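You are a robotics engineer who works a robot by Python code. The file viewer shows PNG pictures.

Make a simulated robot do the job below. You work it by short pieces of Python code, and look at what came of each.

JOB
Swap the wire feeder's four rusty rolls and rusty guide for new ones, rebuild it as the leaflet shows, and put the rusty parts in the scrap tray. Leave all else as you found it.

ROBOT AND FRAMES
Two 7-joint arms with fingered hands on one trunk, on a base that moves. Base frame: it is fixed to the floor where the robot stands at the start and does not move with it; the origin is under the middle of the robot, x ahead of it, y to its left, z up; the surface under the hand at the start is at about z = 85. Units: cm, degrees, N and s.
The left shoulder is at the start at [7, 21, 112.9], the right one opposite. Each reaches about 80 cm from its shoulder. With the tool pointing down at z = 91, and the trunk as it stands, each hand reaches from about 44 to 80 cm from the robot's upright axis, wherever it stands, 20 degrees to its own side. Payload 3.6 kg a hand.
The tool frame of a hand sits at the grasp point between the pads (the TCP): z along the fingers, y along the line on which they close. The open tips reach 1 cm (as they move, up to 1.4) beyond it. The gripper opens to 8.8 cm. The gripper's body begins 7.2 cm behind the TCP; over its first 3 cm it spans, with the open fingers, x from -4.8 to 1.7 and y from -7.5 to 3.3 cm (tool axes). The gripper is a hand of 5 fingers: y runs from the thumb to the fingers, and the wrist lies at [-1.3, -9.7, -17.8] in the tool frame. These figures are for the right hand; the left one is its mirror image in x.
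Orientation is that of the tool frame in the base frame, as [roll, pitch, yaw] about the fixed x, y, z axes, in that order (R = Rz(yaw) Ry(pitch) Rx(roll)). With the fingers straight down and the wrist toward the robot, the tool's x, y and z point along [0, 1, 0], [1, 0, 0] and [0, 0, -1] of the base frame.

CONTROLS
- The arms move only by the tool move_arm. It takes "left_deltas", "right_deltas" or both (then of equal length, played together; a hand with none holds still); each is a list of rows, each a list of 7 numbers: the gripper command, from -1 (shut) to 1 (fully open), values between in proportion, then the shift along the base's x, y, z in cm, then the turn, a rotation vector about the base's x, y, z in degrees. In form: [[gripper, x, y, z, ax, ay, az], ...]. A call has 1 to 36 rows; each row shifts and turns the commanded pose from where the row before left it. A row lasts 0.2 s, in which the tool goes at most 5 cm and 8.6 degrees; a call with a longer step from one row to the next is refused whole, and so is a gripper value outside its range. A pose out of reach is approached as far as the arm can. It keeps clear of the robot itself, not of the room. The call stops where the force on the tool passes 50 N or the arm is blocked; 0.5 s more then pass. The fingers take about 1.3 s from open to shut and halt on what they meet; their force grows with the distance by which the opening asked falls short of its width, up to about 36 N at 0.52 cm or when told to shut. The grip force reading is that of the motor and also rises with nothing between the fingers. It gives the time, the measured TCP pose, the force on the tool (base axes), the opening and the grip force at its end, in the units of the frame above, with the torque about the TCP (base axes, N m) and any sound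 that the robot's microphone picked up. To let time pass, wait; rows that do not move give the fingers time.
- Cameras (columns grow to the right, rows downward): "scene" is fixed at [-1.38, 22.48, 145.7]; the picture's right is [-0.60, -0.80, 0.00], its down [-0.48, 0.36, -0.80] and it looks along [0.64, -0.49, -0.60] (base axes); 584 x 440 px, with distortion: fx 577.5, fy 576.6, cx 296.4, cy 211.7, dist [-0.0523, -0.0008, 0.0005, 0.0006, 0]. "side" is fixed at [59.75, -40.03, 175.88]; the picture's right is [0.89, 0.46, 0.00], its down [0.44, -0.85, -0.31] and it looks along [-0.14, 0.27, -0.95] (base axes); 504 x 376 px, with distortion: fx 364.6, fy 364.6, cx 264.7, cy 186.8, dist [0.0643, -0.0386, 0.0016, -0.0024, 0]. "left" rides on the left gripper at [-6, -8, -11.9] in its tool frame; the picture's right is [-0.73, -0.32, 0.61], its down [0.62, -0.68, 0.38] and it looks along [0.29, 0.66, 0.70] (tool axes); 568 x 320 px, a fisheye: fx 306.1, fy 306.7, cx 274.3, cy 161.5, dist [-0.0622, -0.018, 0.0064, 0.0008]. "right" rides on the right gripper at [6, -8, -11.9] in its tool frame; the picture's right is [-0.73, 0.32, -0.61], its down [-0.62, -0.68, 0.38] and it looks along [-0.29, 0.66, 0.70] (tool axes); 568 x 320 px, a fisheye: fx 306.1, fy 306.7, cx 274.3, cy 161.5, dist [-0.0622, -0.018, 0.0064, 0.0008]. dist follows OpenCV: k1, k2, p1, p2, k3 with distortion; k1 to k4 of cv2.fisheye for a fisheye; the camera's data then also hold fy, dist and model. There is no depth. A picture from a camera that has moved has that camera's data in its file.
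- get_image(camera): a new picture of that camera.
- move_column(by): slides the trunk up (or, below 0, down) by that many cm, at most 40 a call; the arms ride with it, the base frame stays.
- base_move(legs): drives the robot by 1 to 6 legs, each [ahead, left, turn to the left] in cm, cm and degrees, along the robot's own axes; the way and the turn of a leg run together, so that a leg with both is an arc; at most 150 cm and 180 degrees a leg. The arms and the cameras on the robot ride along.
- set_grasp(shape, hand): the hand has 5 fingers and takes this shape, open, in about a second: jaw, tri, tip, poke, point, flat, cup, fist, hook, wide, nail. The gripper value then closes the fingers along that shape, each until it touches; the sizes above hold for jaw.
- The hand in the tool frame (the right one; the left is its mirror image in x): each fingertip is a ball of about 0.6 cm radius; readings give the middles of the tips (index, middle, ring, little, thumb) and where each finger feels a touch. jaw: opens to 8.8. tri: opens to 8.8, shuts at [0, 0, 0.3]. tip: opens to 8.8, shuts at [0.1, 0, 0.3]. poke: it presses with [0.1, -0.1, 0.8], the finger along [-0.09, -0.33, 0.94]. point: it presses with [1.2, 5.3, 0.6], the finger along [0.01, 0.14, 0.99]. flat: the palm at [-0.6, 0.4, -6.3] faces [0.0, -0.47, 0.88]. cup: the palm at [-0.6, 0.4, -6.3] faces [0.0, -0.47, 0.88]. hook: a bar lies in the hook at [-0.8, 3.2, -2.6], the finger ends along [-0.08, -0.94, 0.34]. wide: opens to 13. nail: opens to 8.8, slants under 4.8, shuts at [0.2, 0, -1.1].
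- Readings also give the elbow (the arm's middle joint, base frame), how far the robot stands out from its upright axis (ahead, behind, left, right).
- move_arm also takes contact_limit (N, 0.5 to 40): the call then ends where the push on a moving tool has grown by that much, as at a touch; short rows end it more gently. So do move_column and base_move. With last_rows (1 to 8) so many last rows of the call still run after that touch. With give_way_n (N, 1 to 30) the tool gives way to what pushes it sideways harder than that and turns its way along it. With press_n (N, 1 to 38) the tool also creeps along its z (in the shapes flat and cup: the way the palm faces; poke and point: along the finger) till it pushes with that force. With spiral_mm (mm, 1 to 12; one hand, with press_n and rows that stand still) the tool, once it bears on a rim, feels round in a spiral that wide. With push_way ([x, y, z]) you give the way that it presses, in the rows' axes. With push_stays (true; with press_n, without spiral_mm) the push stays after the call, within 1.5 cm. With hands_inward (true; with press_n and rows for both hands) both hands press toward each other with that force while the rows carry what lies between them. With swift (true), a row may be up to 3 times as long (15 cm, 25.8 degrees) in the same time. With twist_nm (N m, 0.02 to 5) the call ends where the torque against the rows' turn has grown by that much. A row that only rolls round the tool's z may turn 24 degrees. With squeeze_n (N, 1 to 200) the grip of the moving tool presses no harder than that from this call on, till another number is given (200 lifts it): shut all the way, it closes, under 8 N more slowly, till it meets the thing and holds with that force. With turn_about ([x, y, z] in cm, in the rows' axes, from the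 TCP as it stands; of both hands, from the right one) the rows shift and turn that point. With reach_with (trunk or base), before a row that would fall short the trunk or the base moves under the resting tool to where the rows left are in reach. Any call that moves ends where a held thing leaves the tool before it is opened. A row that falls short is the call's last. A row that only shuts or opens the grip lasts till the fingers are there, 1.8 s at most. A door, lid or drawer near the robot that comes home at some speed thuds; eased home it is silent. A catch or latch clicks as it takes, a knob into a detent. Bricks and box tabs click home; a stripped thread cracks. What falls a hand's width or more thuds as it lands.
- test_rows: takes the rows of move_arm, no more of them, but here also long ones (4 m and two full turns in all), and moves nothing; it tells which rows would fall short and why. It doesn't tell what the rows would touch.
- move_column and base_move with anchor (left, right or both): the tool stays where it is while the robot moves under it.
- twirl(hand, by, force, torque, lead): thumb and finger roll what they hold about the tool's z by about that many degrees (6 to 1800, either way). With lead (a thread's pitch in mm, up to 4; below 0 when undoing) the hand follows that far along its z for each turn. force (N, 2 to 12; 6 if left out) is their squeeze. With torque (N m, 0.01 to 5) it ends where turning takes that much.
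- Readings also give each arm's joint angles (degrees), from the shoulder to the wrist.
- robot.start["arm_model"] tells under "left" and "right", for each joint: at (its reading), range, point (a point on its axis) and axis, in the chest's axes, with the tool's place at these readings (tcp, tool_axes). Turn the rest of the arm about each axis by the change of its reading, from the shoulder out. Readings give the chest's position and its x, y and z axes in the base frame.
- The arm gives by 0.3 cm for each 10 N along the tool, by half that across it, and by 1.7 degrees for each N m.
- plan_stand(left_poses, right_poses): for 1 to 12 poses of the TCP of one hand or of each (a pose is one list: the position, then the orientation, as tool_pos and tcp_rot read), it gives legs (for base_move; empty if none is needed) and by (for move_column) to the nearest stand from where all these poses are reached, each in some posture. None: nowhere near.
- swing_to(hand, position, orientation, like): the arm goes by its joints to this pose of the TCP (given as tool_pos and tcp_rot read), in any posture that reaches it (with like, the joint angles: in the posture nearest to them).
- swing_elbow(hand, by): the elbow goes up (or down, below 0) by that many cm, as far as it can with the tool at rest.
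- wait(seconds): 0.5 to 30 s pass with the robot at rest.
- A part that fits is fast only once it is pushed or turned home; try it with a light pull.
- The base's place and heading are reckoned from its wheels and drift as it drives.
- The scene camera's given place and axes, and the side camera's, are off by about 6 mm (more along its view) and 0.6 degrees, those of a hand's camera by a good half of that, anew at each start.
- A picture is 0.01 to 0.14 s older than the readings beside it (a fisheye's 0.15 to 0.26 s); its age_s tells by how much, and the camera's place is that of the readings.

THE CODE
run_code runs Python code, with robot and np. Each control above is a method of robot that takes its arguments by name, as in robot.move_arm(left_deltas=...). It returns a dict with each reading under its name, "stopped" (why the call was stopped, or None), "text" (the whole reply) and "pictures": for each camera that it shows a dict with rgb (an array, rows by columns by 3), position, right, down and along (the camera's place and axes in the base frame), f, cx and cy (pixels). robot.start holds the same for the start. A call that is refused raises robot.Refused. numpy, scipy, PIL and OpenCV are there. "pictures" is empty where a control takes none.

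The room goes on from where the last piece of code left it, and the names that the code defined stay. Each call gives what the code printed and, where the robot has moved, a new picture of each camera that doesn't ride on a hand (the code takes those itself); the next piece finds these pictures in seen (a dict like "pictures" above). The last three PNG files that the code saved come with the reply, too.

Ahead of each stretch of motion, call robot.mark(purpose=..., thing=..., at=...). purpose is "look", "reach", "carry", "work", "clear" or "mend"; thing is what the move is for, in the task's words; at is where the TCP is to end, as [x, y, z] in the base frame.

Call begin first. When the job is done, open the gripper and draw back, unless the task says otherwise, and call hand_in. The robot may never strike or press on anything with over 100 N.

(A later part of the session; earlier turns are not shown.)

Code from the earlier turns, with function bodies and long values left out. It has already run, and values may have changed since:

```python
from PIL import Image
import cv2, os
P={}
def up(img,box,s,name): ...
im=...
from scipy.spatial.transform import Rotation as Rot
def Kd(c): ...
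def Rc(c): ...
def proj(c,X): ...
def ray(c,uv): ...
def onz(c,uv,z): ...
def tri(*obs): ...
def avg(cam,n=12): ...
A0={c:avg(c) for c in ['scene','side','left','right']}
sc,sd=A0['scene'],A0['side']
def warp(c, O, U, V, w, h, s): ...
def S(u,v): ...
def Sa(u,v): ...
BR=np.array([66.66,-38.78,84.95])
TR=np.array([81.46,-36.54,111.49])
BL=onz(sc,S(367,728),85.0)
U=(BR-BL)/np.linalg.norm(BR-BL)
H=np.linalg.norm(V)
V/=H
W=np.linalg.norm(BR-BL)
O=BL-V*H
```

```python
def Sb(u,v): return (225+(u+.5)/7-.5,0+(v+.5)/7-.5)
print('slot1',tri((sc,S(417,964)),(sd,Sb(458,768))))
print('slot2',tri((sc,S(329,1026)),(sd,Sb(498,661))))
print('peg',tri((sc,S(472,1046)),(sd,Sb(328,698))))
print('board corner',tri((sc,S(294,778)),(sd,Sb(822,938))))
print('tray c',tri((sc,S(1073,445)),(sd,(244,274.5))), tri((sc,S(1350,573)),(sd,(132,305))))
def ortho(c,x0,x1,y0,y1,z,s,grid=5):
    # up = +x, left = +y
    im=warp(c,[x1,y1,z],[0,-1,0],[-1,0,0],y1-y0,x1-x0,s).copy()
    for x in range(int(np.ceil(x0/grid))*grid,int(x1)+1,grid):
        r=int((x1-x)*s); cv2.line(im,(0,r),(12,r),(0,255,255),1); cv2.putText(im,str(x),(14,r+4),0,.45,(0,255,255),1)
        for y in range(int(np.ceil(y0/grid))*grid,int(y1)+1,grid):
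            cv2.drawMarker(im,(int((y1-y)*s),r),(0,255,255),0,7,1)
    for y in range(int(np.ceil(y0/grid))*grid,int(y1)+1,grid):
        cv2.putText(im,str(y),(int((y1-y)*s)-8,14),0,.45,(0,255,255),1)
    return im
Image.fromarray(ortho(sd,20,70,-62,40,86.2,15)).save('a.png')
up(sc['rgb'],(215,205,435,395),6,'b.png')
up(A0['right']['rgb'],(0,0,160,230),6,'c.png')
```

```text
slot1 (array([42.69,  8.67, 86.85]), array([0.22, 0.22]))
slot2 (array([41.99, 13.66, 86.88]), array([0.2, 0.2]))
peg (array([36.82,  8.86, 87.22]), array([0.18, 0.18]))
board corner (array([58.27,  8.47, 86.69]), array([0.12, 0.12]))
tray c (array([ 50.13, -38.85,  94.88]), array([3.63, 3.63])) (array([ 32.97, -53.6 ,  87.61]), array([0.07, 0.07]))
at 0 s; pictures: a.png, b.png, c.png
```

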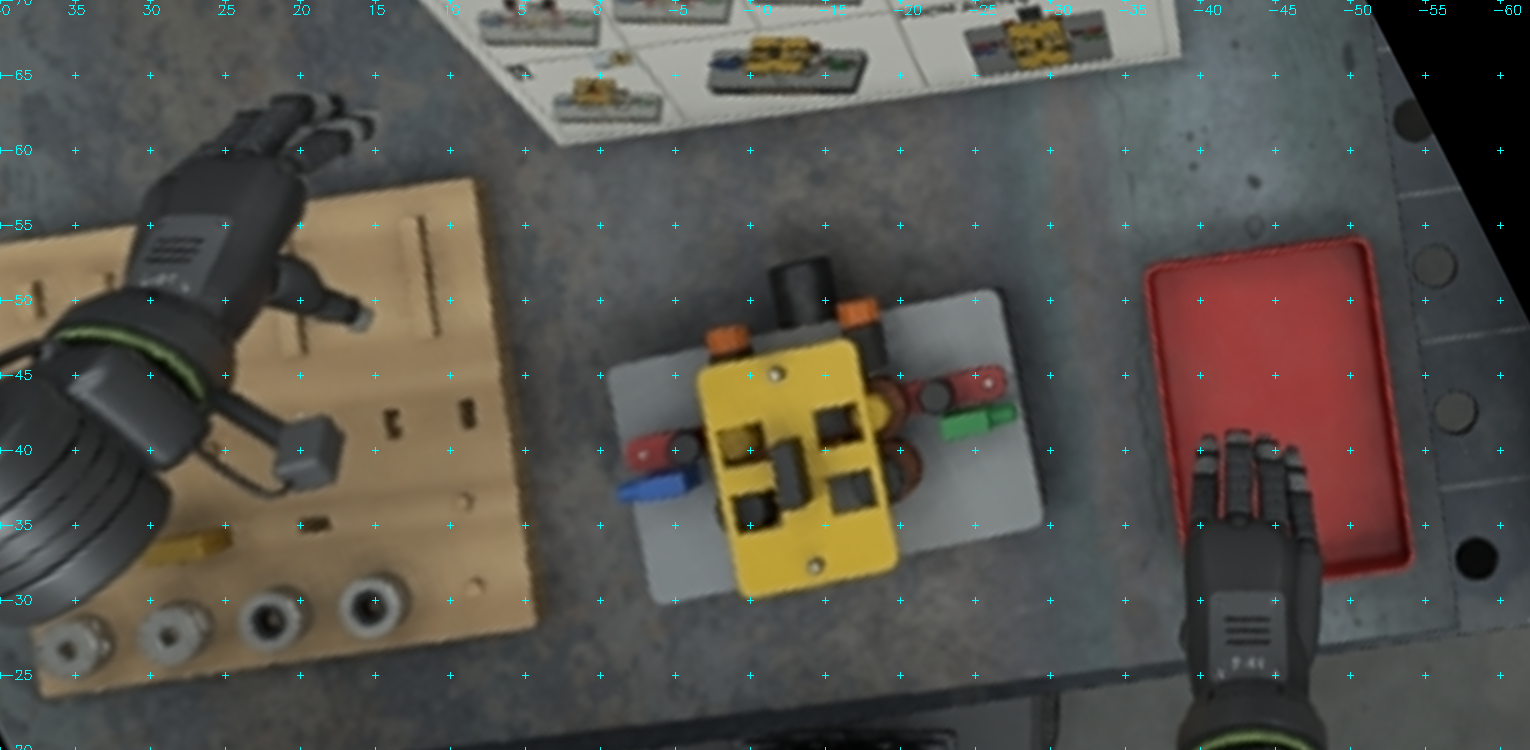

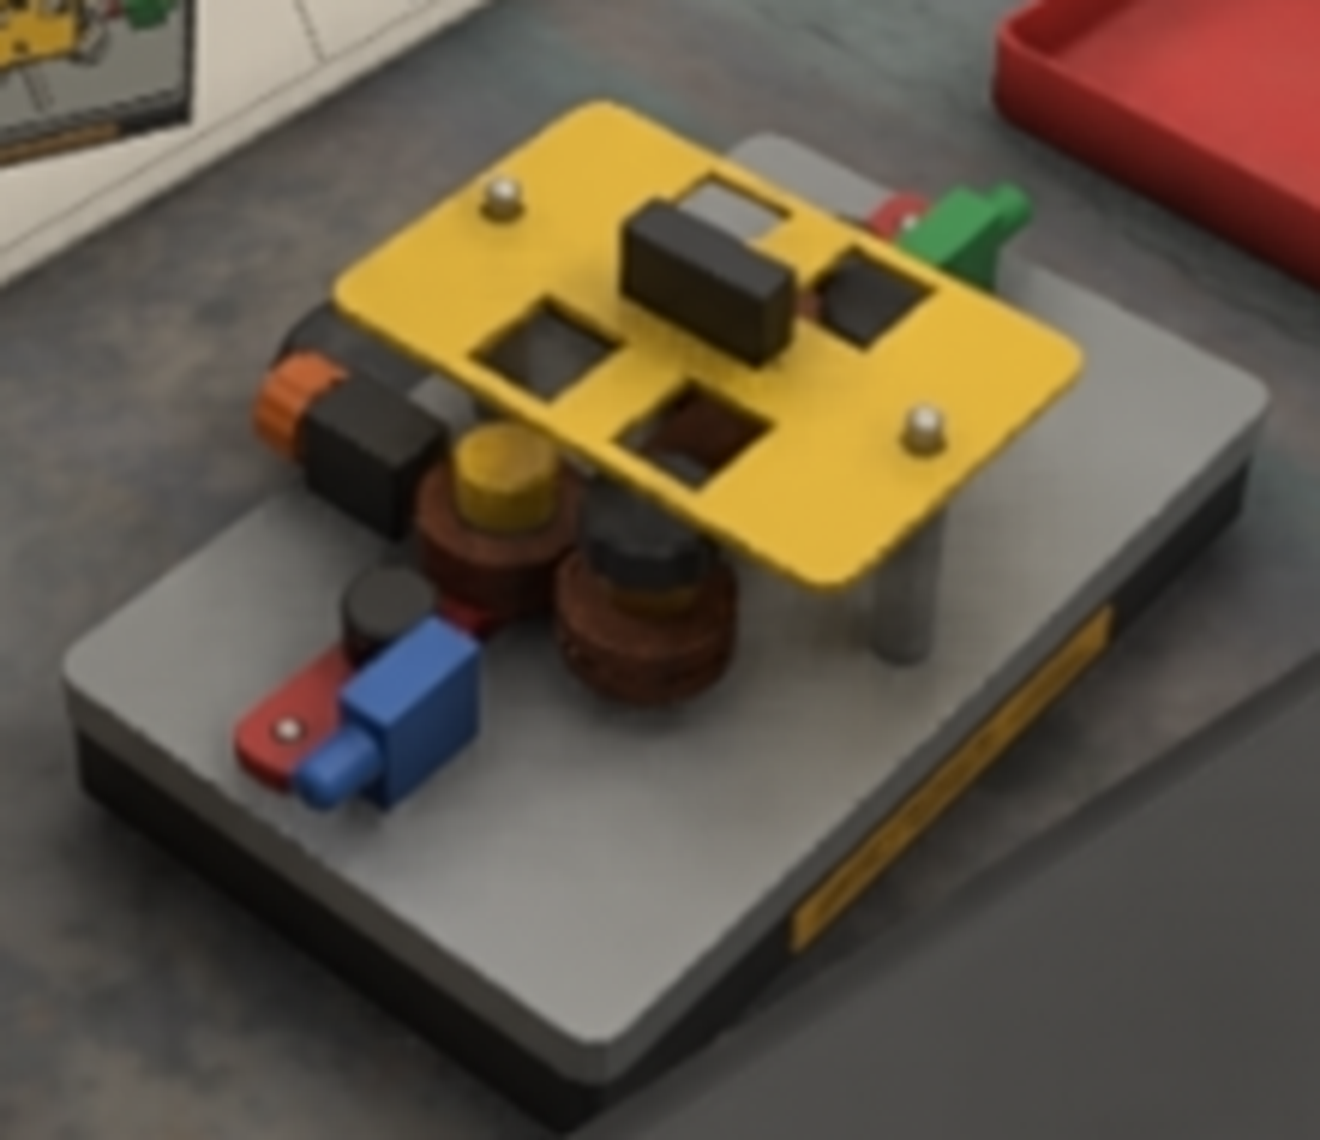

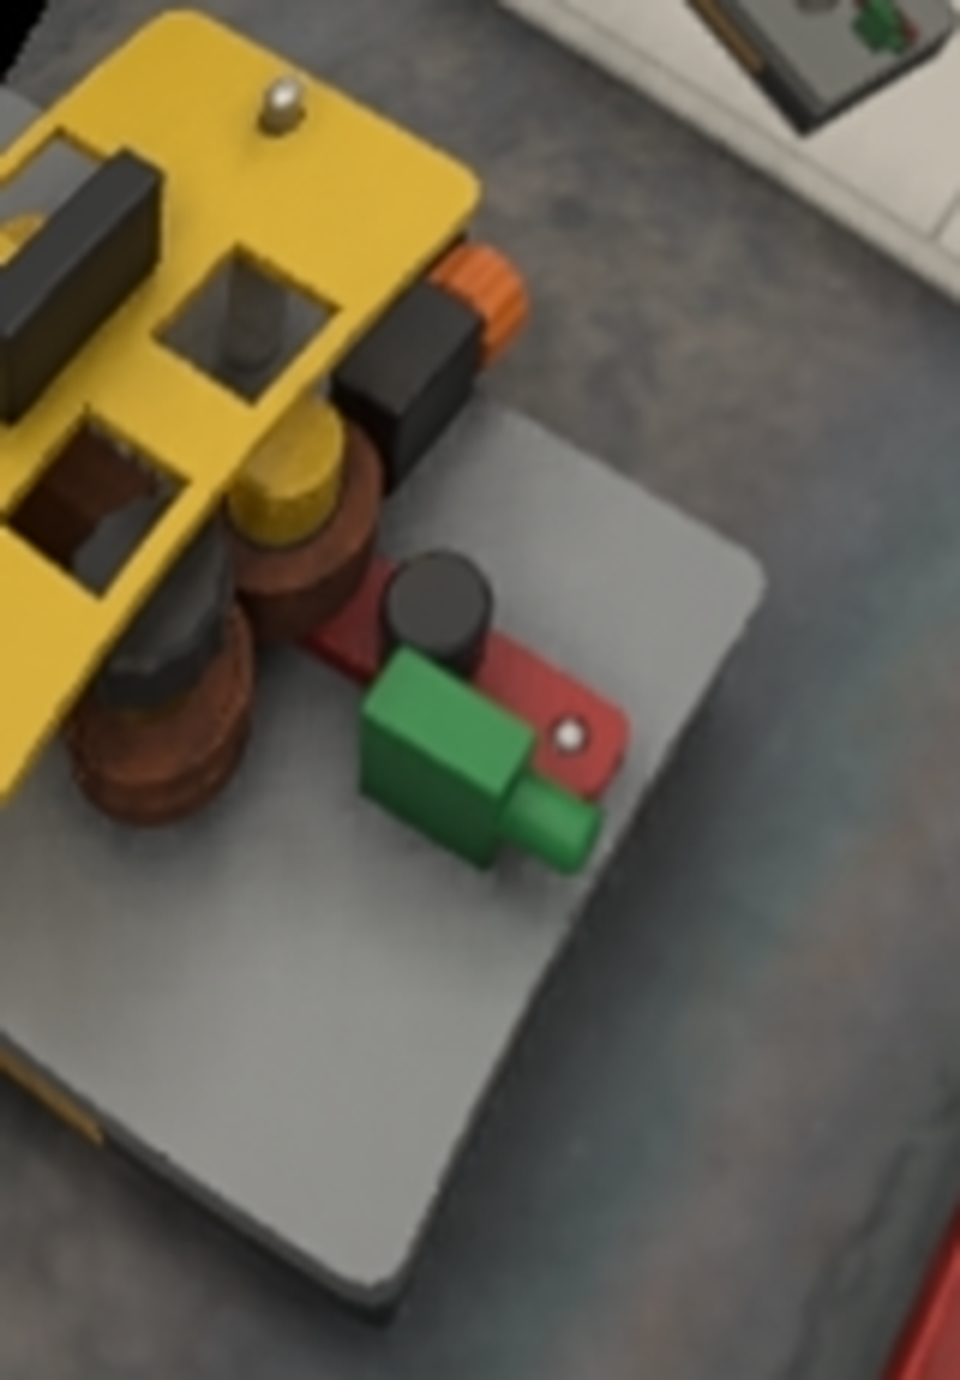

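```python
AM=robot.start['arm_model']
def fk(h,q):
    m=AM[h]; R=np.eye(3); t=np.zeros(3); pts=[]; axs=[]
    for i in range(7):
        p=np.array(m['point'][i]); a=np.array(m['axis'][i]); a=a/np.linalg.norm(a)
        pts.append(R@p+t); axs.append(R@a)
        Ri=Rot.from_rotvec(a*np.radians(q[i]-m['at'][i])).as_matrix()
        t=R@(p-Ri@p)+t; R=R@Ri
    return R@np.array(m['tcp'])+t, R@np.array(m['tool_axes']).T, np.array(pts), np.array(axs)
def Rt(yaw,roll=180,pitch=0): return Rot.from_euler('xyz',[roll,pitch,yaw],degrees=True).as_matrix()
def ik(h,p,R,q0,w=0.02,it=60):
    rg=np.array(AM[h]['range']); q=np.clip(np.array(q0,float),rg[:,0]+1,rg[:,1]-1); mid=rg.mean(1); hw=(rg[:,1]-rg[:,0])/2
    for k in range(it):
        x,Rx,pts,axs=fk(h,q)
        e=np.r_[p-x,20*Rot.from_matrix(R@Rx.T).as_rotvec()]
        J=np.vstack([np.cross(axs,x-pts).T,20*axs.T])
        Ji=J.T@np.linalg.inv(J@J.T+0.5*np.eye(6))
        u=(q-mid)/hw
        g=-np.sign(u)*np.abs(u)**5*0.25*(k<it-12)
        dq=Ji@e+(np.eye(7)-Ji@J)@g
        dq=np.degrees(dq); dq*=min(1,20/max(1e-6,np.abs(dq).max()))
        q=np.clip(q+dq,rg[:,0],rg[:,1])
    x,Rx,pts,axs=fk(h,q)
    err=np.linalg.norm(np.r_[p-x,20*Rot.from_matrix(R@Rx.T).as_rotvec()])
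    return q,err,np.minimum(q-rg[:,0],rg[:,1]-q).min(),pts
ch=np.array([0.35,-0.12,112.76])
tests={'left':[('feed12',[41,-16,92],12),('feed57',[41,-16,92],57),('feed102',[41,-16,92],102),('roll1_12',[30,15,89],12),('roll1_57',[30,15,89],57),('roll4_12',[27,35,89],12),('roll4_57',[27,35,89],57),('guide',[34,27,89],98),('cov',[51,16,90],8),('covhi',[41,-16,104],12)],
'right':[('feed192',[41,-16,92],192),('feed147',[41,-16,92],147),('feed102',[41,-16,92],102),('tray192',[43,-44,88],192),('tray102',[43,-44,88],102)]}
for back in [0,12,20]:
  for dz in [0,10,20]:
    s=f'back {back} dz {dz}: '
    for h in tests:
        for n,p,y in tests[h]:
            q,err,mg,pts=ik(h,np.array(p)-ch-np.array([-back,0,dz]),Rt(y),AM[h]['at'])
            s+=f'{h[0]}.{n}:'+(f'{mg:.0f} ' if err<0.3 else f'X{err:.0f} ')
    print(s)
print(robot.plan_stand(left_poses=[p+[180,0,y] for n,p,y in tests['left']],right_poses=[p+[180,0,y] for n,p,y in tests['right']]))
```

```text
back 0 dz 0: l.feed12:29 l.feed57:18 l.feed102:3 l.roll1_12:X1 l.roll1_57:X14 l.roll4_12:15 l.roll4_57:1 l.guide:X9 l.cov:20 l.covhi:25 r.feed192:8 r.feed147:13 r.feed102:2 r.tray192:3 r.tray102:21 
back 0 dz 10: l.feed12:30 l.feed57:14 l.feed102:2 l.roll1_12:7 l.roll1_57:X3 l.roll4_12:23 l.roll4_57:10 l.guide:0 l.cov:25 l.covhi:28 r.feed192:X2 r.feed147:5 r.feed102:0 r.tray192:X7 r.tray102:39 
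back 0 dz 20: l.feed12:29 l.feed57:15 l.feed102:0 l.roll1_12:22 l.roll1_57:13 l.roll4_12:34 l.roll4_57:25 l.guide:16 l.cov:29 l.covhi:30 r.feed192:X14 r.feed147:X11 r.feed102:X13 r.tray192:X22 r.tray102:X22 
back 12 dz 0: l.feed12:25 l.feed57:21 l.feed102:6 l.roll1_12:24 l.roll1_57:9 l.roll4_12:18 l.roll4_57:18 l.guide:11 l.cov:10 l.covhi:19 r.feed192:X2 r.feed147:5 r.feed102:6 r.tray192:X19 r.tray102:14 
back 12 dz 10: l.feed12:23 l.feed57:22 l.feed102:5 l.roll1_12:31 l.roll1_57:17 l.roll4_12:29 l.roll4_57:25 l.guide:18 l.cov:13 l.covhi:24 r.feed192:X10 r.feed147:X5 r.feed102:X1 r.tray192:X25 r.tray102:X7 
back 12 dz 20: l.feed12:16 l.feed57:19 l.feed102:4 l.roll1_12:42 l.roll1_57:31 l.roll4_12:33 l.roll4_57:39 l.guide:26 l.cov:X2 l.covhi:23 r.feed192:X22 r.feed147:X16 r.feed102:X16 r.tray192:X34 r.tray102:X20 
back 20 dz 0: l.feed12:6 l.feed57:16 l.feed102:1 l.roll1_12:23 l.roll1_57:26 l.roll4_12:12 l.roll4_57:33 l.guide:16 l.cov:X4 l.covhi:X0 r.feed192:X13 r.feed147:X2 r.feed102:0 r.tray192:X28 r.tray102:X4 
back 20 dz 10: l.feed12:X2 l.feed57:13 l.feed102:X4 l.roll1_12:29 l.roll1_57:33 l.roll4_12:19 l.roll4_57:40 l.guide:22 l.cov:X6 l.covhi:7 r.feed192:X21 r.feed147:X12 r.feed102:X9 r.tray192:X48 r.tray102:X16 
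back 20 dz 20: l.feed12:X6 l.feed57:X3 l.feed102:X18 l.roll1_12:34 l.roll1_57:44 l.roll4_12:21 l.roll4_57:3 l.guide:31 l.cov:X10 l.covhi:X3 r.feed192:X30 r.feed147:X25 r.feed102:X21 r.tray192:X45 r.tray102:X28 
{'stopped': None, 'text': 'legs: [[7.5, -7.5, 0.0]]\nby: 20.0', 'legs': [[7.5, -7.5, 0.0]], 'by': 20.0, 'pictures': {}}
at 0 s; pictures: scene, side
```

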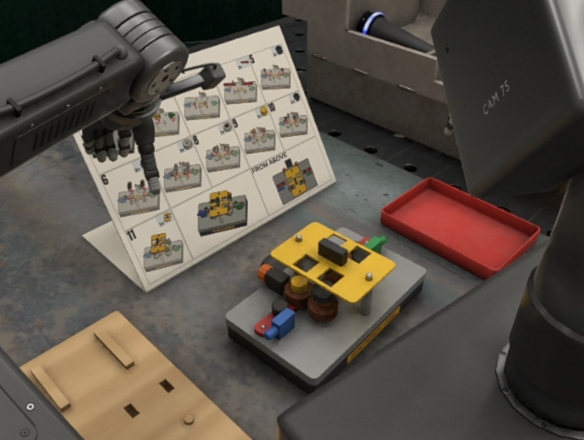

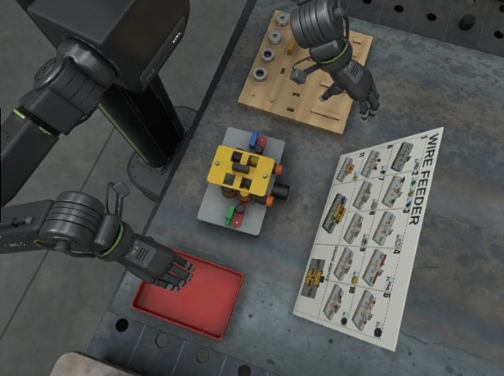

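```python
def mirror_seed(h):
    s=np.array([[60,40,-60,90,60,-60,40],[90,30,-80,90,70,-70,60],[30,40,-30,80,20,-60,0],[0,70,0,90,0,-60,0]],float)
    if h=='right': s=s*np.array([1,1,1,1,1,1,1])
    return s
for h in ['left','right']:
    print(h, fk(h,[0,0,0,2,0,0,0])[2].round(0).tolist(), fk(h,[0,0,0,2,0,0,0])[3].round(1).tolist())
rng=np.random.default_rng(0)
def ikall(h,p,R,n=14):
    rg=np.array(AM[h]['range']); out=[]
    for i in range(n):
        q0=rg.mean(1)+(rng.random(7)-.5)*(rg[:,1]-rg[:,0])*.7
        q,err,mg,pts=ik(h,p,R,q0,it=50)
        if err<.3: out.append((round(mg),q.round(0).astype(int).tolist(),pts[3].round(0).tolist()))
    return sorted(out,reverse=True)
for dz in [0,15]:
  for h in tests:
    for n,p,y in tests[h]:
        o=ikall(h,np.array(p)-ch-np.array([0,0,dz]),Rt(y),8)
        print(dz,h,n,o[:1])
```

```text
left [[7.0, 14.0, 0.0], [7.0, 21.0, 0.0], [7.0, 21.0, -9.0], [10.0, 21.0, -31.0], [7.0, 21.0, -40.0], [8.0, 21.0, -60.0], [8.0, 21.0, -65.0]] [[0.0, -1.0, 0.0], [1.0, 0.0, 0.0], [-0.0, 0.0, 1.0], [0.0, -1.0, 0.0], [-0.0, 0.0, 1.0], [0.0, -1.0, 0.0], [-0.0, 0.0, 1.0]]
right [[7.0, -14.0, 0.0], [7.0, -21.0, 0.0], [7.0, -21.0, -9.0], [10.0, -21.0, -31.0], [7.0, -21.0, -40.0], [8.0, -21.0, -60.0], [8.0, -21.0, -65.0]] [[0.0, -1.0, 0.0], [-1.0, 0.0, -0.0], [0.0, -0.0, -1.0], [0.0, -1.0, 0.0], [0.0, -0.0, -1.0], [0.0, -1.0, 0.0], [0.0, -0.0, -1.0]]
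0 left feed12 [(30, [100, 7, -106, 100, 86, -38, 19], [37.0, 22.0, 5.0])]
0 left feed57 [(17, [102, 0, -105, 106, 58, -64, 85], [37.0, 18.0, 5.0])]
0 left feed102 [(3, [118, -20, -116, 94, 83, -74, 126], [32.0, 8.0, 12.0])]
0 left roll1_12 []
0 left roll1_57 []
0 left roll4_12 [(15, [135, 13, 130, 129, 62, 65, -6], [29.0, 30.0, 19.0])]
0 left roll4_57 [(1, [54, 124, -84, 143, 98, -24, -23], [-5.0, 48.0, 9.0])]
0 left guide []
0 left cov [(22, [81, 53, -87, 96, 110, -59, -46], [27.0, 44.0, -3.0])]
0 left covhi [(27, [126, 4, -112, 97, 124, -33, 2], [32.0, 21.0, 17.0])]
0 right feed192 [(17, [86, 61, -91, 114, 117, -64, -58], [24.0, -46.0, -1.0])]
0 right feed147 [(13, [66, 69, -70, 131, 80, -57, 4], [20.0, -49.0, -4.0])]
0 right feed102 [(2, [95, 63, -103, 142, -131, 71, -104], [23.0, -47.0, 1.0])]
0 right tray192 [(7, [-51, 125, 5, 74, -12, 74, 49], [23.0, -46.0, 9.0])]
0 right tray102 [(21, [-28, 69, 30, 112, 74, -60, -1], [4.0, -50.0, -10.0])]
15 left feed12 [(29, [72, 6, -103, 90, 63, -40, 15], [36.0, 22.0, -10.0])]
15 left feed57 [(20, [81, -3, -115, 96, -143, 60, -91], [37.0, 17.0, -6.0])]
15 left feed102 []
15 left roll1_12 [(14, [46, 69, -90, 130, 61, -34, -17], [17.0, 49.0, -9.0])]
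15 left roll1_57 [(4, [40, 67, -94, 140, 4, -53, 63], [16.0, 48.0, -11.0])]
15 left roll4_12 [(29, [-6, 98, -46, 115, -44, 29, 77], [9.0, 52.0, 2.0])]
15 left roll4_57 [(17, [55, 102, -112, 127, 25, -8, 34], [3.0, 52.0, 1.0])]
15 left guide [(8, [-5, 72, -42, 136, 5, -65, 81], [8.0, 50.0, -12.0])]
15 left cov [(31, [60, 46, -82, 84, 103, -50, -58], [27.0, 41.0, -11.0])]
15 left covhi [(26, [79, 9, -89, 99, 70, -55, 15], [37.0, 23.0, -6.0])]
15 right feed192 [(26, [61, 56, -86, 104, -76, 55, 113], [24.0, -45.0, -9.0])]
15 right feed147 [(24, [34, 61, -61, 120, 61, -47, -4], [17.0, -47.0, -13.0])]
15 right feed102 [(14, [43, 58, -78, 130, 19, -67, 68], [20.0, -46.0, -13.0])]
15 right tray192 [(5, [65, 63, -97, 57, -47, 76, 56], [21.0, -47.0, -7.0])]
15 right tray102 [(45, [11, 83, -47, 99, 68, -19, 11], [10.0, -51.0, -5.0])]
at 0 s; pictures: none, as the robot has not moved
```

```python
import time
need={'left':[([41,-16,92],12),([39,-12,92],57),([41,-16,92],102),([30,15,89],12),([27,35,89],12),([34,27,89],98),([51,16,90],8),([41,-16,103],12),([31,8,88],12),([30,15,99],12)],
'right':[([41,-16,92],192),([39,-20,92],147),([41,-16,92],102),([43,-44,88],150),([41,-16,100],192)]}
seeds=[[85,20,-95,100,75,-50,20],[50,60,-70,115,55,-50,0]]
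t0=time.time(); res=[]
for back in [6,12,17]:
  for sy in [0,-7]:
    for dz in [0,8,16]:
        ms=[]
        for h in need:
            for p,y in need[h]:
                best=-9
                for s in seeds:
                    q,err,mg,pts=ik(h,np.array(p)-ch-np.array([-back,sy,dz]),Rt(y),s,it=30)
                    if err<.3: best=max(best,mg)
                    if best>20: break
                ms.append(int(best))
        print(back,sy,dz,ms)
print(time.time()-t0)
```

```text
6 0 0 [28, 17, 6, 10, 20, 1, 16, 22, 13, 9, 11, 23, 13, 16, 6]
6 0 8 [28, 16, 3, 16, 29, 7, 20, 26, 19, 9, 16, 27, 17, 22, 11]
6 0 16 [26, 17, 0, 26, 38, 18, 23, 29, 29, 14, 21, 34, 22, 25, 16]
6 -7 0 [28, 17, 8, 14, 16, 6, 11, 22, 13, 13, 15, 21, 11, 23, 10]
6 -7 8 [32, 17, 5, 19, 24, 12, 16, 26, 19, 13, 20, 25, 11, 31, 15]
6 -7 16 [37, 19, 1, 29, 28, 22, 19, 30, 29, 18, 24, 33, 15, 35, 20]
12 0 0 [24, 20, 5, 23, 17, 11, 9, 19, 26, 19, 7, 28, 17, 10, 2]
12 0 8 [23, 21, 4, 28, 28, 17, 12, 24, 32, 23, 11, 36, 22, 14, 7]
12 0 16 [19, 24, 4, 38, 35, 23, 13, 24, 41, 27, 14, 44, 27, 13, 11]
12 -7 0 [26, 20, 8, 26, 10, 18, 4, 19, 26, 14, 10, 28, 15, 18, 6]
12 -7 8 [30, 22, 6, 32, 20, 23, 7, 24, 32, 23, 14, 36, 17, 23, 10]
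12 -7 16 [33, 25, 4, 41, 26, 32, -9, 28, 41, 30, 17, 43, 21, 26, 14]
17 0 0 [17, 22, 5, 26, 14, 14, -9, 14, 28, 17, 2, 25, 20, 2, -9]
17 0 8 [14, 25, 4, 33, 23, 19, -9, 17, 34, 24, 5, 33, 25, -9, 2]
17 0 16 [1, 25, -9, 39, 28, 26, -9, 15, 40, 31, 7, 40, 31, -9, 5]
17 -7 0 [22, 23, 8, 23, 7, 21, -9, 15, 26, 13, 5, 27, 18, 12, 0]
17 -7 8 [27, 25, 7, 30, 15, 29, -9, 20, 33, 21, 9, 34, 21, 16, 5]
17 -7 16 [24, 31, 8, 36, 20, 36, -9, 25, 39, 28, 10, 41, 26, 15, 9]
7.897871732711792
at 0 s; pictures: none, as the robot has not moved
```

```python
ST={}
def upd(r):
    ST.update({k:v for k,v in r.items() if k not in('pictures',)}); return r
def show(r,h):
    print('t',r['clock'],'stop',r['stopped'],'pos',r[h+'_tool_pos'],'rot',r[h+'_tcp_rot'],'F',r[h+'_wrist_force'],'T',r[h+'_wrist_torque'],'w',r[h+'_width'],'ff',r[h+'_finger_force'],'q',r[h+'_joint angles'])
robot.mark(purpose='reach',thing='cover of the wire feeder (taking a stand that reaches feeder, board and tray)',at=[47.8,2.4,120.8])
r=upd(robot.base_move(legs=[[-9,0,0]])); print(r['stopped'])
r=upd(robot.move_column(by=12)); print(r['text'])
A1={c:avg(c,8) for c in ['scene','side','left','right']}
up(A1['left']['rgb'],None,2,'l.png'); up(A1['right']['rgb'],None,2,'r.png')
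Image.fromarray(ortho(A1['side'],20,70,-62,45,86.8,14)).save('a.png')
```

```text
None
clock: 4.3
left_tool_pos: [47.62, 2.41, 120.72]
left_tcp_rot: [-179.9, -0.2, 90.1]
left_wrist_force: [0.1, 0.1, 0.4]
left_wrist_torque: [-0.02, 0.02, -0.01]
left_width: 8.76
left_finger_force: 0.1
left_shape: jaw
left_fingertips: [[-0.53, 4.94, 0.19], [0.93, 4.97, 0.33], [2.28, 5.01, 0.05], [3.6, 4.85, -1.55], [-0.02, -5.04, 0.1]]
left_joint angles: [112.3, 22.5, -94.2, 92.6, 75.8, -81.0, 71.7]
left_elbow: [24.96, 30.36, 136.02]
right_tool_pos: [30.38, -40.77, 117.72]
right_tcp_rot: [-179.9, -0.2, 90.2]
right_wrist_force: [0.1, -0.6, 0.1]
right_wrist_torque: [0.02, -0.01, 0.03]
right_width: 8.75
right_finger_force: 0.1
right_shape: jaw
right_fingertips: [[0.49, 4.88, 0.16], [-0.96, 5.03, 0.31], [-2.31, 4.99, -0.01], [-3.58, 4.8, -1.56], [-0.06, -5.04, 0.1]]
right_joint angles: [-55.6, 79.6, 81.8, 125.6, 84.1, -81.0, 25.7]
right_elbow: [-4.07, -51.74, 123.18]
trunk travel left (down, up): [-78.5, 15.5]
robot x, y, heading: [-9.37, 0.01, 0.2]
stands out: [63.2, 26.7, 36.1, 58.2]
chest position: [-8.96, -0.14, 124.92]
chest axes: [[1.0, 0.0013, -0.0024], [-0.0013, 1.0, 0.0014], [0.0024, -0.0014, 1.0]]
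at 4 s; pictures: scene, side, l.png, r.png, a.png
```

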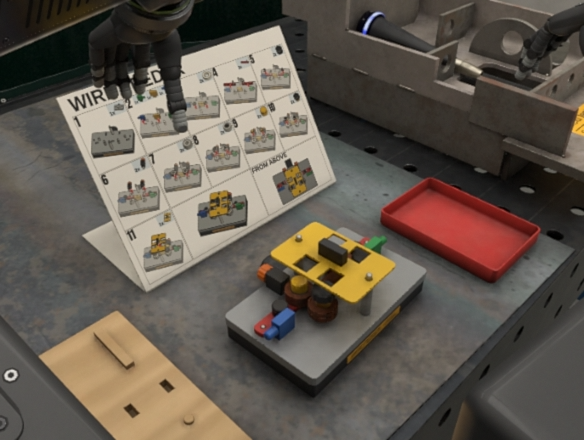

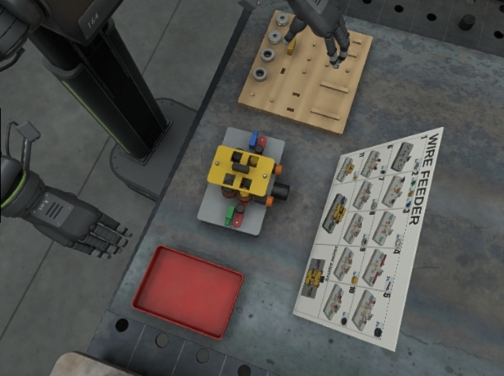

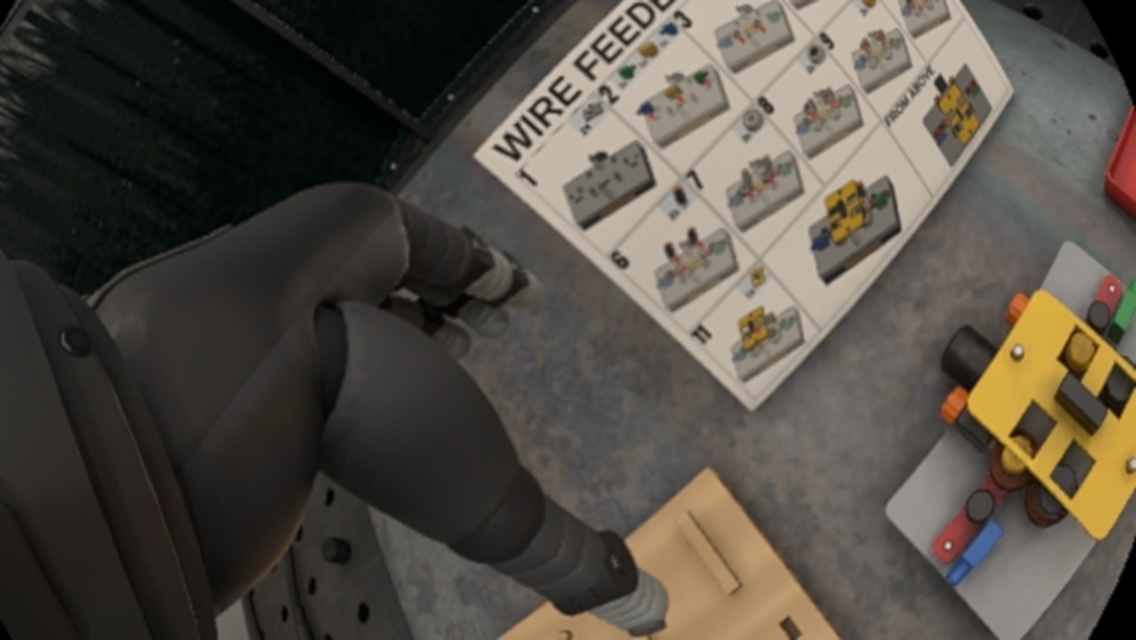

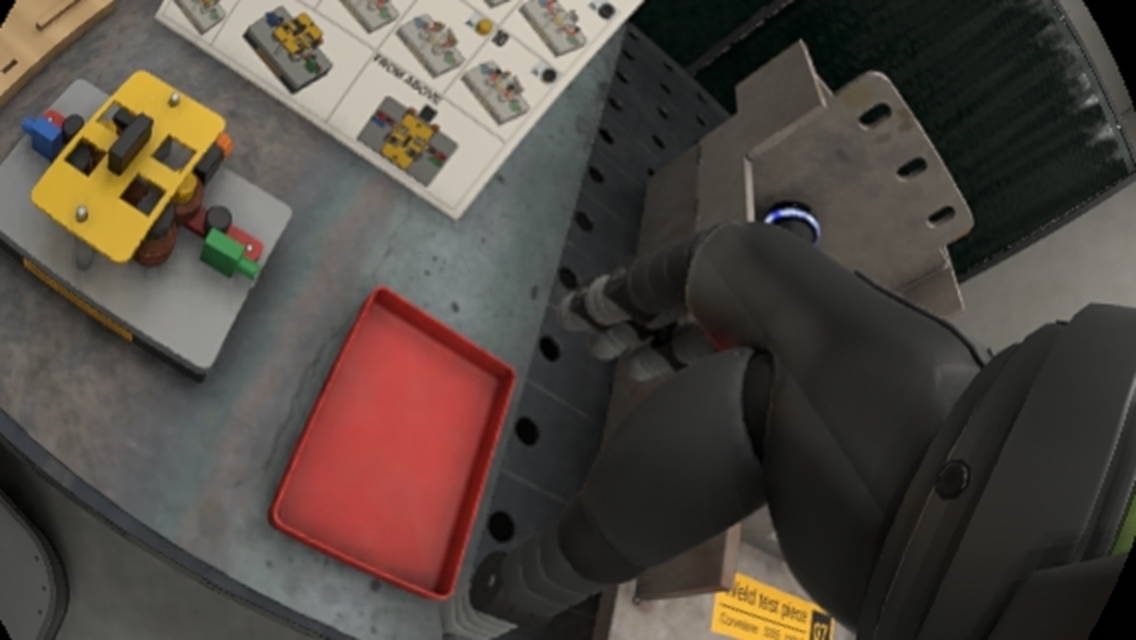

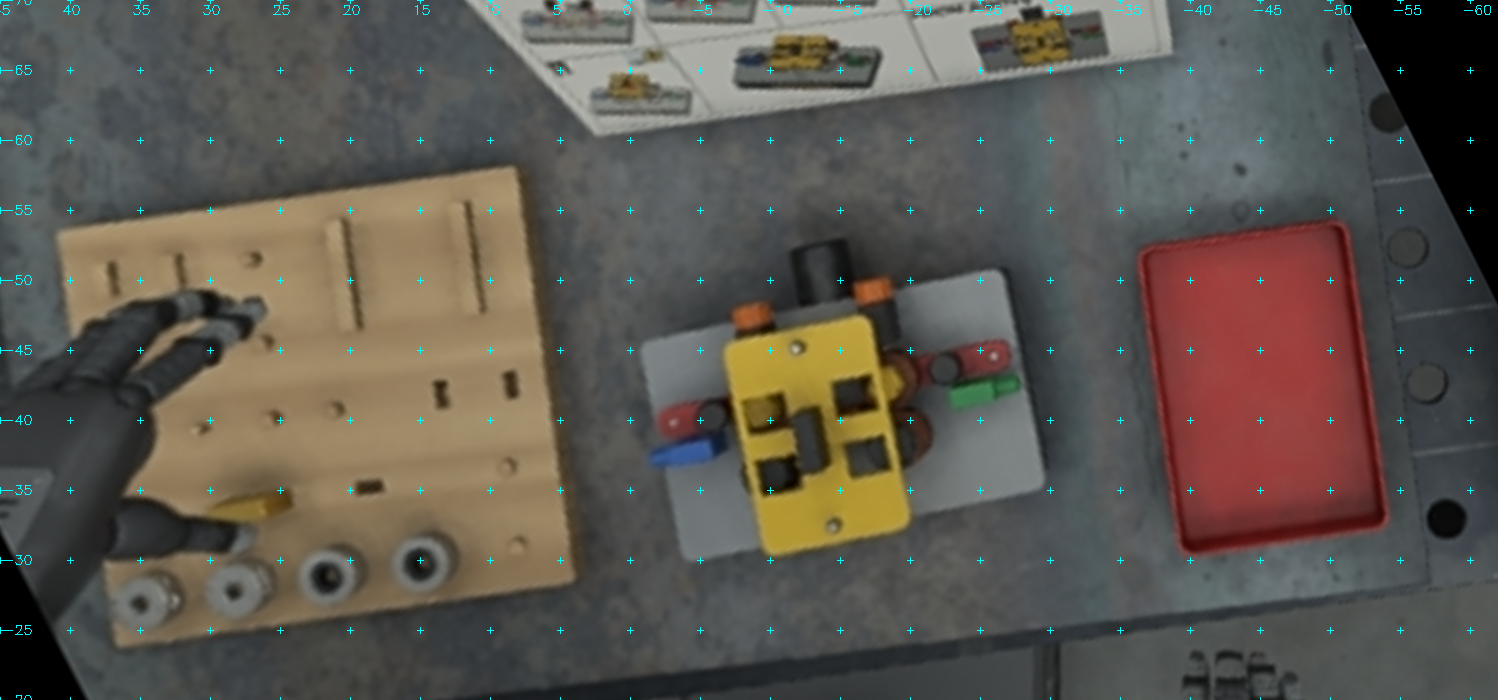

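```python
def pose(h):
    return np.array(ST[h+'_tool_pos'],float), Rot.from_euler('xyz',ST[h+'_tcp_rot'],degrees=True).as_matrix()
def G(w): return float(np.clip(w/4.4-1,-1,1))
GR={'left':1.0,'right':1.0}
def mkrows(h,wps,v=4.0,wv=7.0,ease=True,start=None,g0=None,minrows=1):
    """wps: list of (pos,R or None,grip or None); one flowing path through all of them"""
    p,R=start if start else pose(h); g=GR[h] if g0 is None else g0
    Ps=[p];Rs=[R];Gs=[g];L=[0]
    for w in wps:
        pp=np.array(w[0],float); RR=Rs[-1] if (len(w)<2 or w[1] is None) else w[1]; gg=Gs[-1] if (len(w)<3 or w[2] is None) else w[2]
        ang=np.degrees(np.linalg.norm(Rot.from_matrix(RR@Rs[-1].T).as_rotvec()))
        vv=w[3] if len(w)>3 else v
        L.append(L[-1]+max(np.linalg.norm(pp-Ps[-1])/vv,ang/wv,1e-3)); Ps.append(pp);Rs.append(RR);Gs.append(gg)
    T=L[-1]
    n=max(minrows,int(np.ceil(T+(1.2 if ease and T>1.5 else 0))))
    wts=np.ones(n)
    if ease and n>=3: wts[0]=.5; wts[-1]=.35
    s=np.r_[0,np.cumsum(wts)]/wts.sum()*T
    def at(t):
        i=min(max(np.searchsorted(L,t)-1,0),len(L)-2); u=np.clip((t-L[i])/(L[i+1]-L[i]),0,1)
        rv=Rot.from_matrix(Rs[i+1]@Rs[i].T).as_rotvec()
        return Ps[i]+(Ps[i+1]-Ps[i])*u, Rot.from_rotvec(rv*u).as_matrix()@Rs[i], Gs[i]+(Gs[i+1]-Gs[i])*u
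    rows=[]; pp,RR=p,R
    for t in s[1:]:
        a,b,c=at(t); rows.append([float(c)]+(a-pp).tolist()+np.degrees(Rot.from_matrix(b@RR.T).as_rotvec()).tolist()); pp,RR=a,b
    return rows
def run(h,rows,quiet=False,**kw):
    r=upd(robot.move_arm(**{h+'_deltas':rows},**kw)); GR[h]=rows[-1][0]
    if not quiet: show(r,h)
    extra=[l for l in r['text'].split('\n') if not any(l.startswith(k) for k in ('clock','left_','right_','trunk','robot x','stands','chest'))]
    if extra: print('  >>',extra)
    return r
def go(h,wps,v=4.0,wv=7.0,ease=True,hold=0,minrows=1,**kw):
    rows=mkrows(h,wps,v,wv,ease,minrows=minrows); rows+= [[rows[-1][0],0,0,0,0,0,0]]*hold
    return run(h,rows,**kw)
def test(h,wps,**kw):
    print(robot.test_rows(**{h+'_deltas':mkrows(h,wps,**kw)})['text'])
PICS={}
def snap(h,name,n=6):
    c=avg(h,n); c['tool']=pose(h) if h in('left','right') else None; c['hand']=h; c['tips']=ST.get(h+'_fingertips'); PICS[name]=c; return c
wp=[([41.2,-15.9,105.0],Rt(12),G(4.5))]
test('left',wp)
robot.mark(purpose='reach',thing='cover of the wire feeder',at=[41.2,-15.9,97.0])
r=upd(robot.set_grasp(shape='tri',hand='left')); print(r['left_fingertips'])
r=go('left',wp); print(r['left_fingertips'])
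c=snap('left','L_cov105'); up(c['rgb'],None,2.5,'l.png')
```

```text
every row is in reach
left fingertips at the last pose, as now bent (base frame): [[41.6, -20.7, 104.9], [43.0, -20.6, 104.8], [44.3, -20.3, 105.1], [45.6, -19.8, 106.7], [40.0, -11.0, 105.0]]
[[-0.63, 4.83, 0.15], [0.63, 5.03, 0.29], [2.04, -0.63, -4.2], [2.99, -0.84, -4.7], [-0.02, -5.04, 0.1]]
t 9.4 stop None pos [41.07, -15.7, 105.15] rot [-179.8, 0.3, 12.0] F [0.3, 0.0, 0.1] T [0.01, 0.0, 0.01] w 4.31 ff 0.0 q [89.4, 5.5, -92.9, 78.0, 94.4, -50.2, -7.2]
  >> ["left joints allow a turn about the tool's z of: [50.0, -100.0]"]
[[-0.76, 2.87, 0.34], [0.73, 2.84, 0.29], [2.07, -0.61, -4.61], [3.02, -0.72, -5.14], [-0.01, -2.9, 0.27]]
at 9 s; pictures: scene, side, l.png
```

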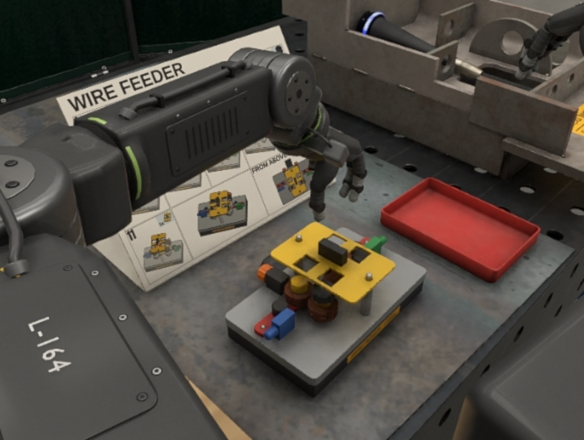

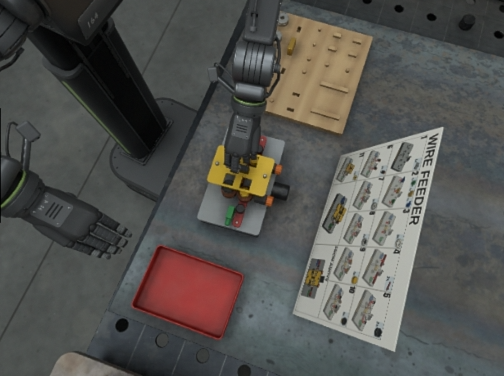

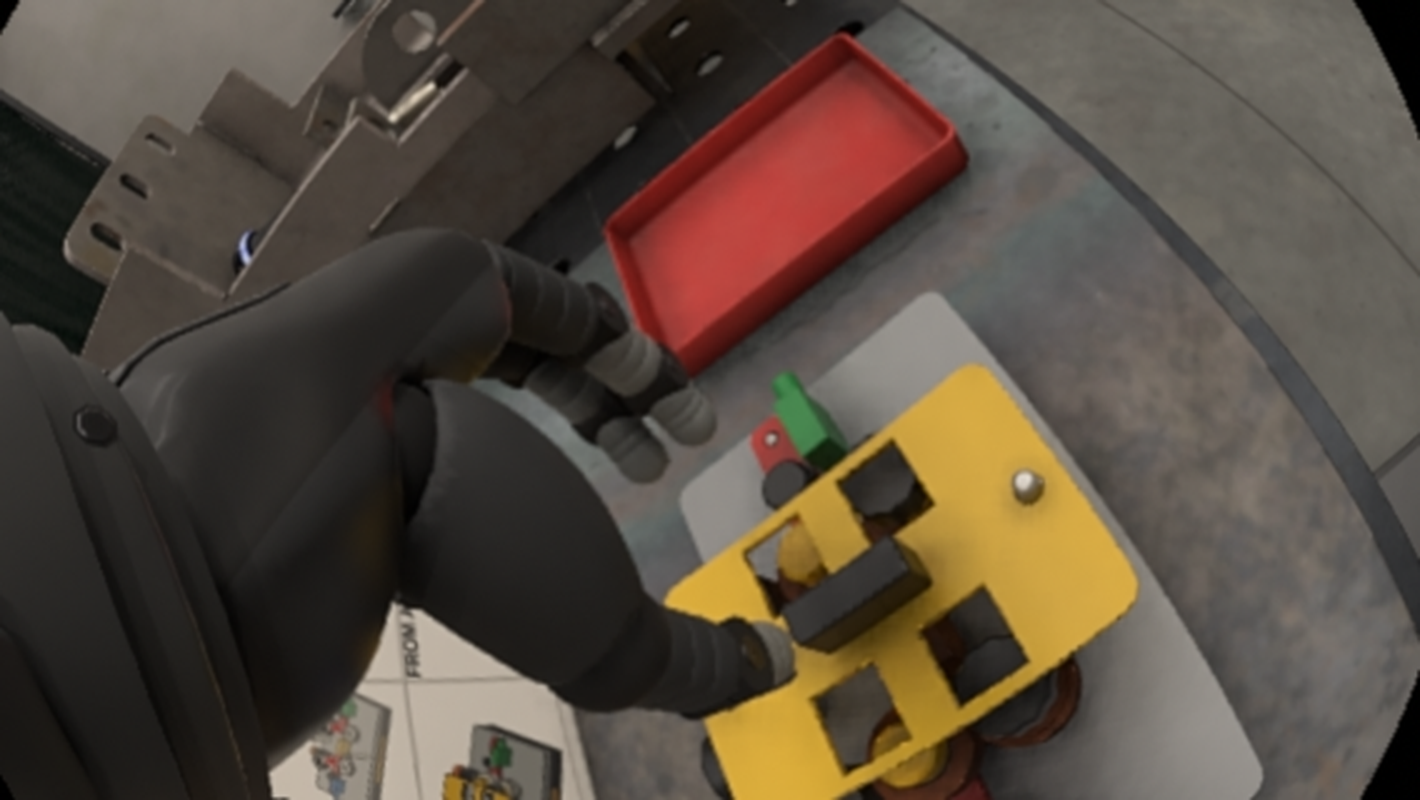

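```python
from PIL import ImageDraw
def zoom(c,box,s,name,pts=None,gamma=1.0,lines=None):
    a=c['rgb']
    if gamma!=1: a=(255*(a/255.)**gamma).astype(np.uint8)
    im=Image.fromarray(a).crop(box); im=im.resize((int(im.width*s),int(im.height*s)),Image.BICUBIC)
    d=ImageDraw.Draw(im)
    f=lambda u:((u[0]-box[0]+.5)*s-.5,(u[1]-box[1]+.5)*s-.5)
    if pts is not None:
        for u in proj(c,pts):
            x,y=f(u); d.line([x-5,y,x+5,y],fill=(0,255,255)); d.line([x,y-5,x,y+5],fill=(0,255,255))
    if lines is not None:
        for L in lines:
            d.line([f(u) for u in proj(c,L)],fill=(0,255,0))
    if name: im.save(name)
    return im
def Z(box,s): return lambda u,v:(box[0]+(u+.5)/s-.5,box[1]+(v+.5)/s-.5)
def tipsW(c): 
    p,R=c['tool']; return np.array(c['tips'])@R.T+p
c=PICS['L_cov105']
zoom(c,(220,110,470,320),6,'a.png',pts=tipsW(c),gamma=.7)
zoom(A1['left'],(440,120,568,320),7,'b.png',gamma=.7)
zoom(A1['right'],(0,25,150,195),8,'c.png',gamma=.7)
```

```text
at 9 s; pictures: a.png, b.png, c.png
```

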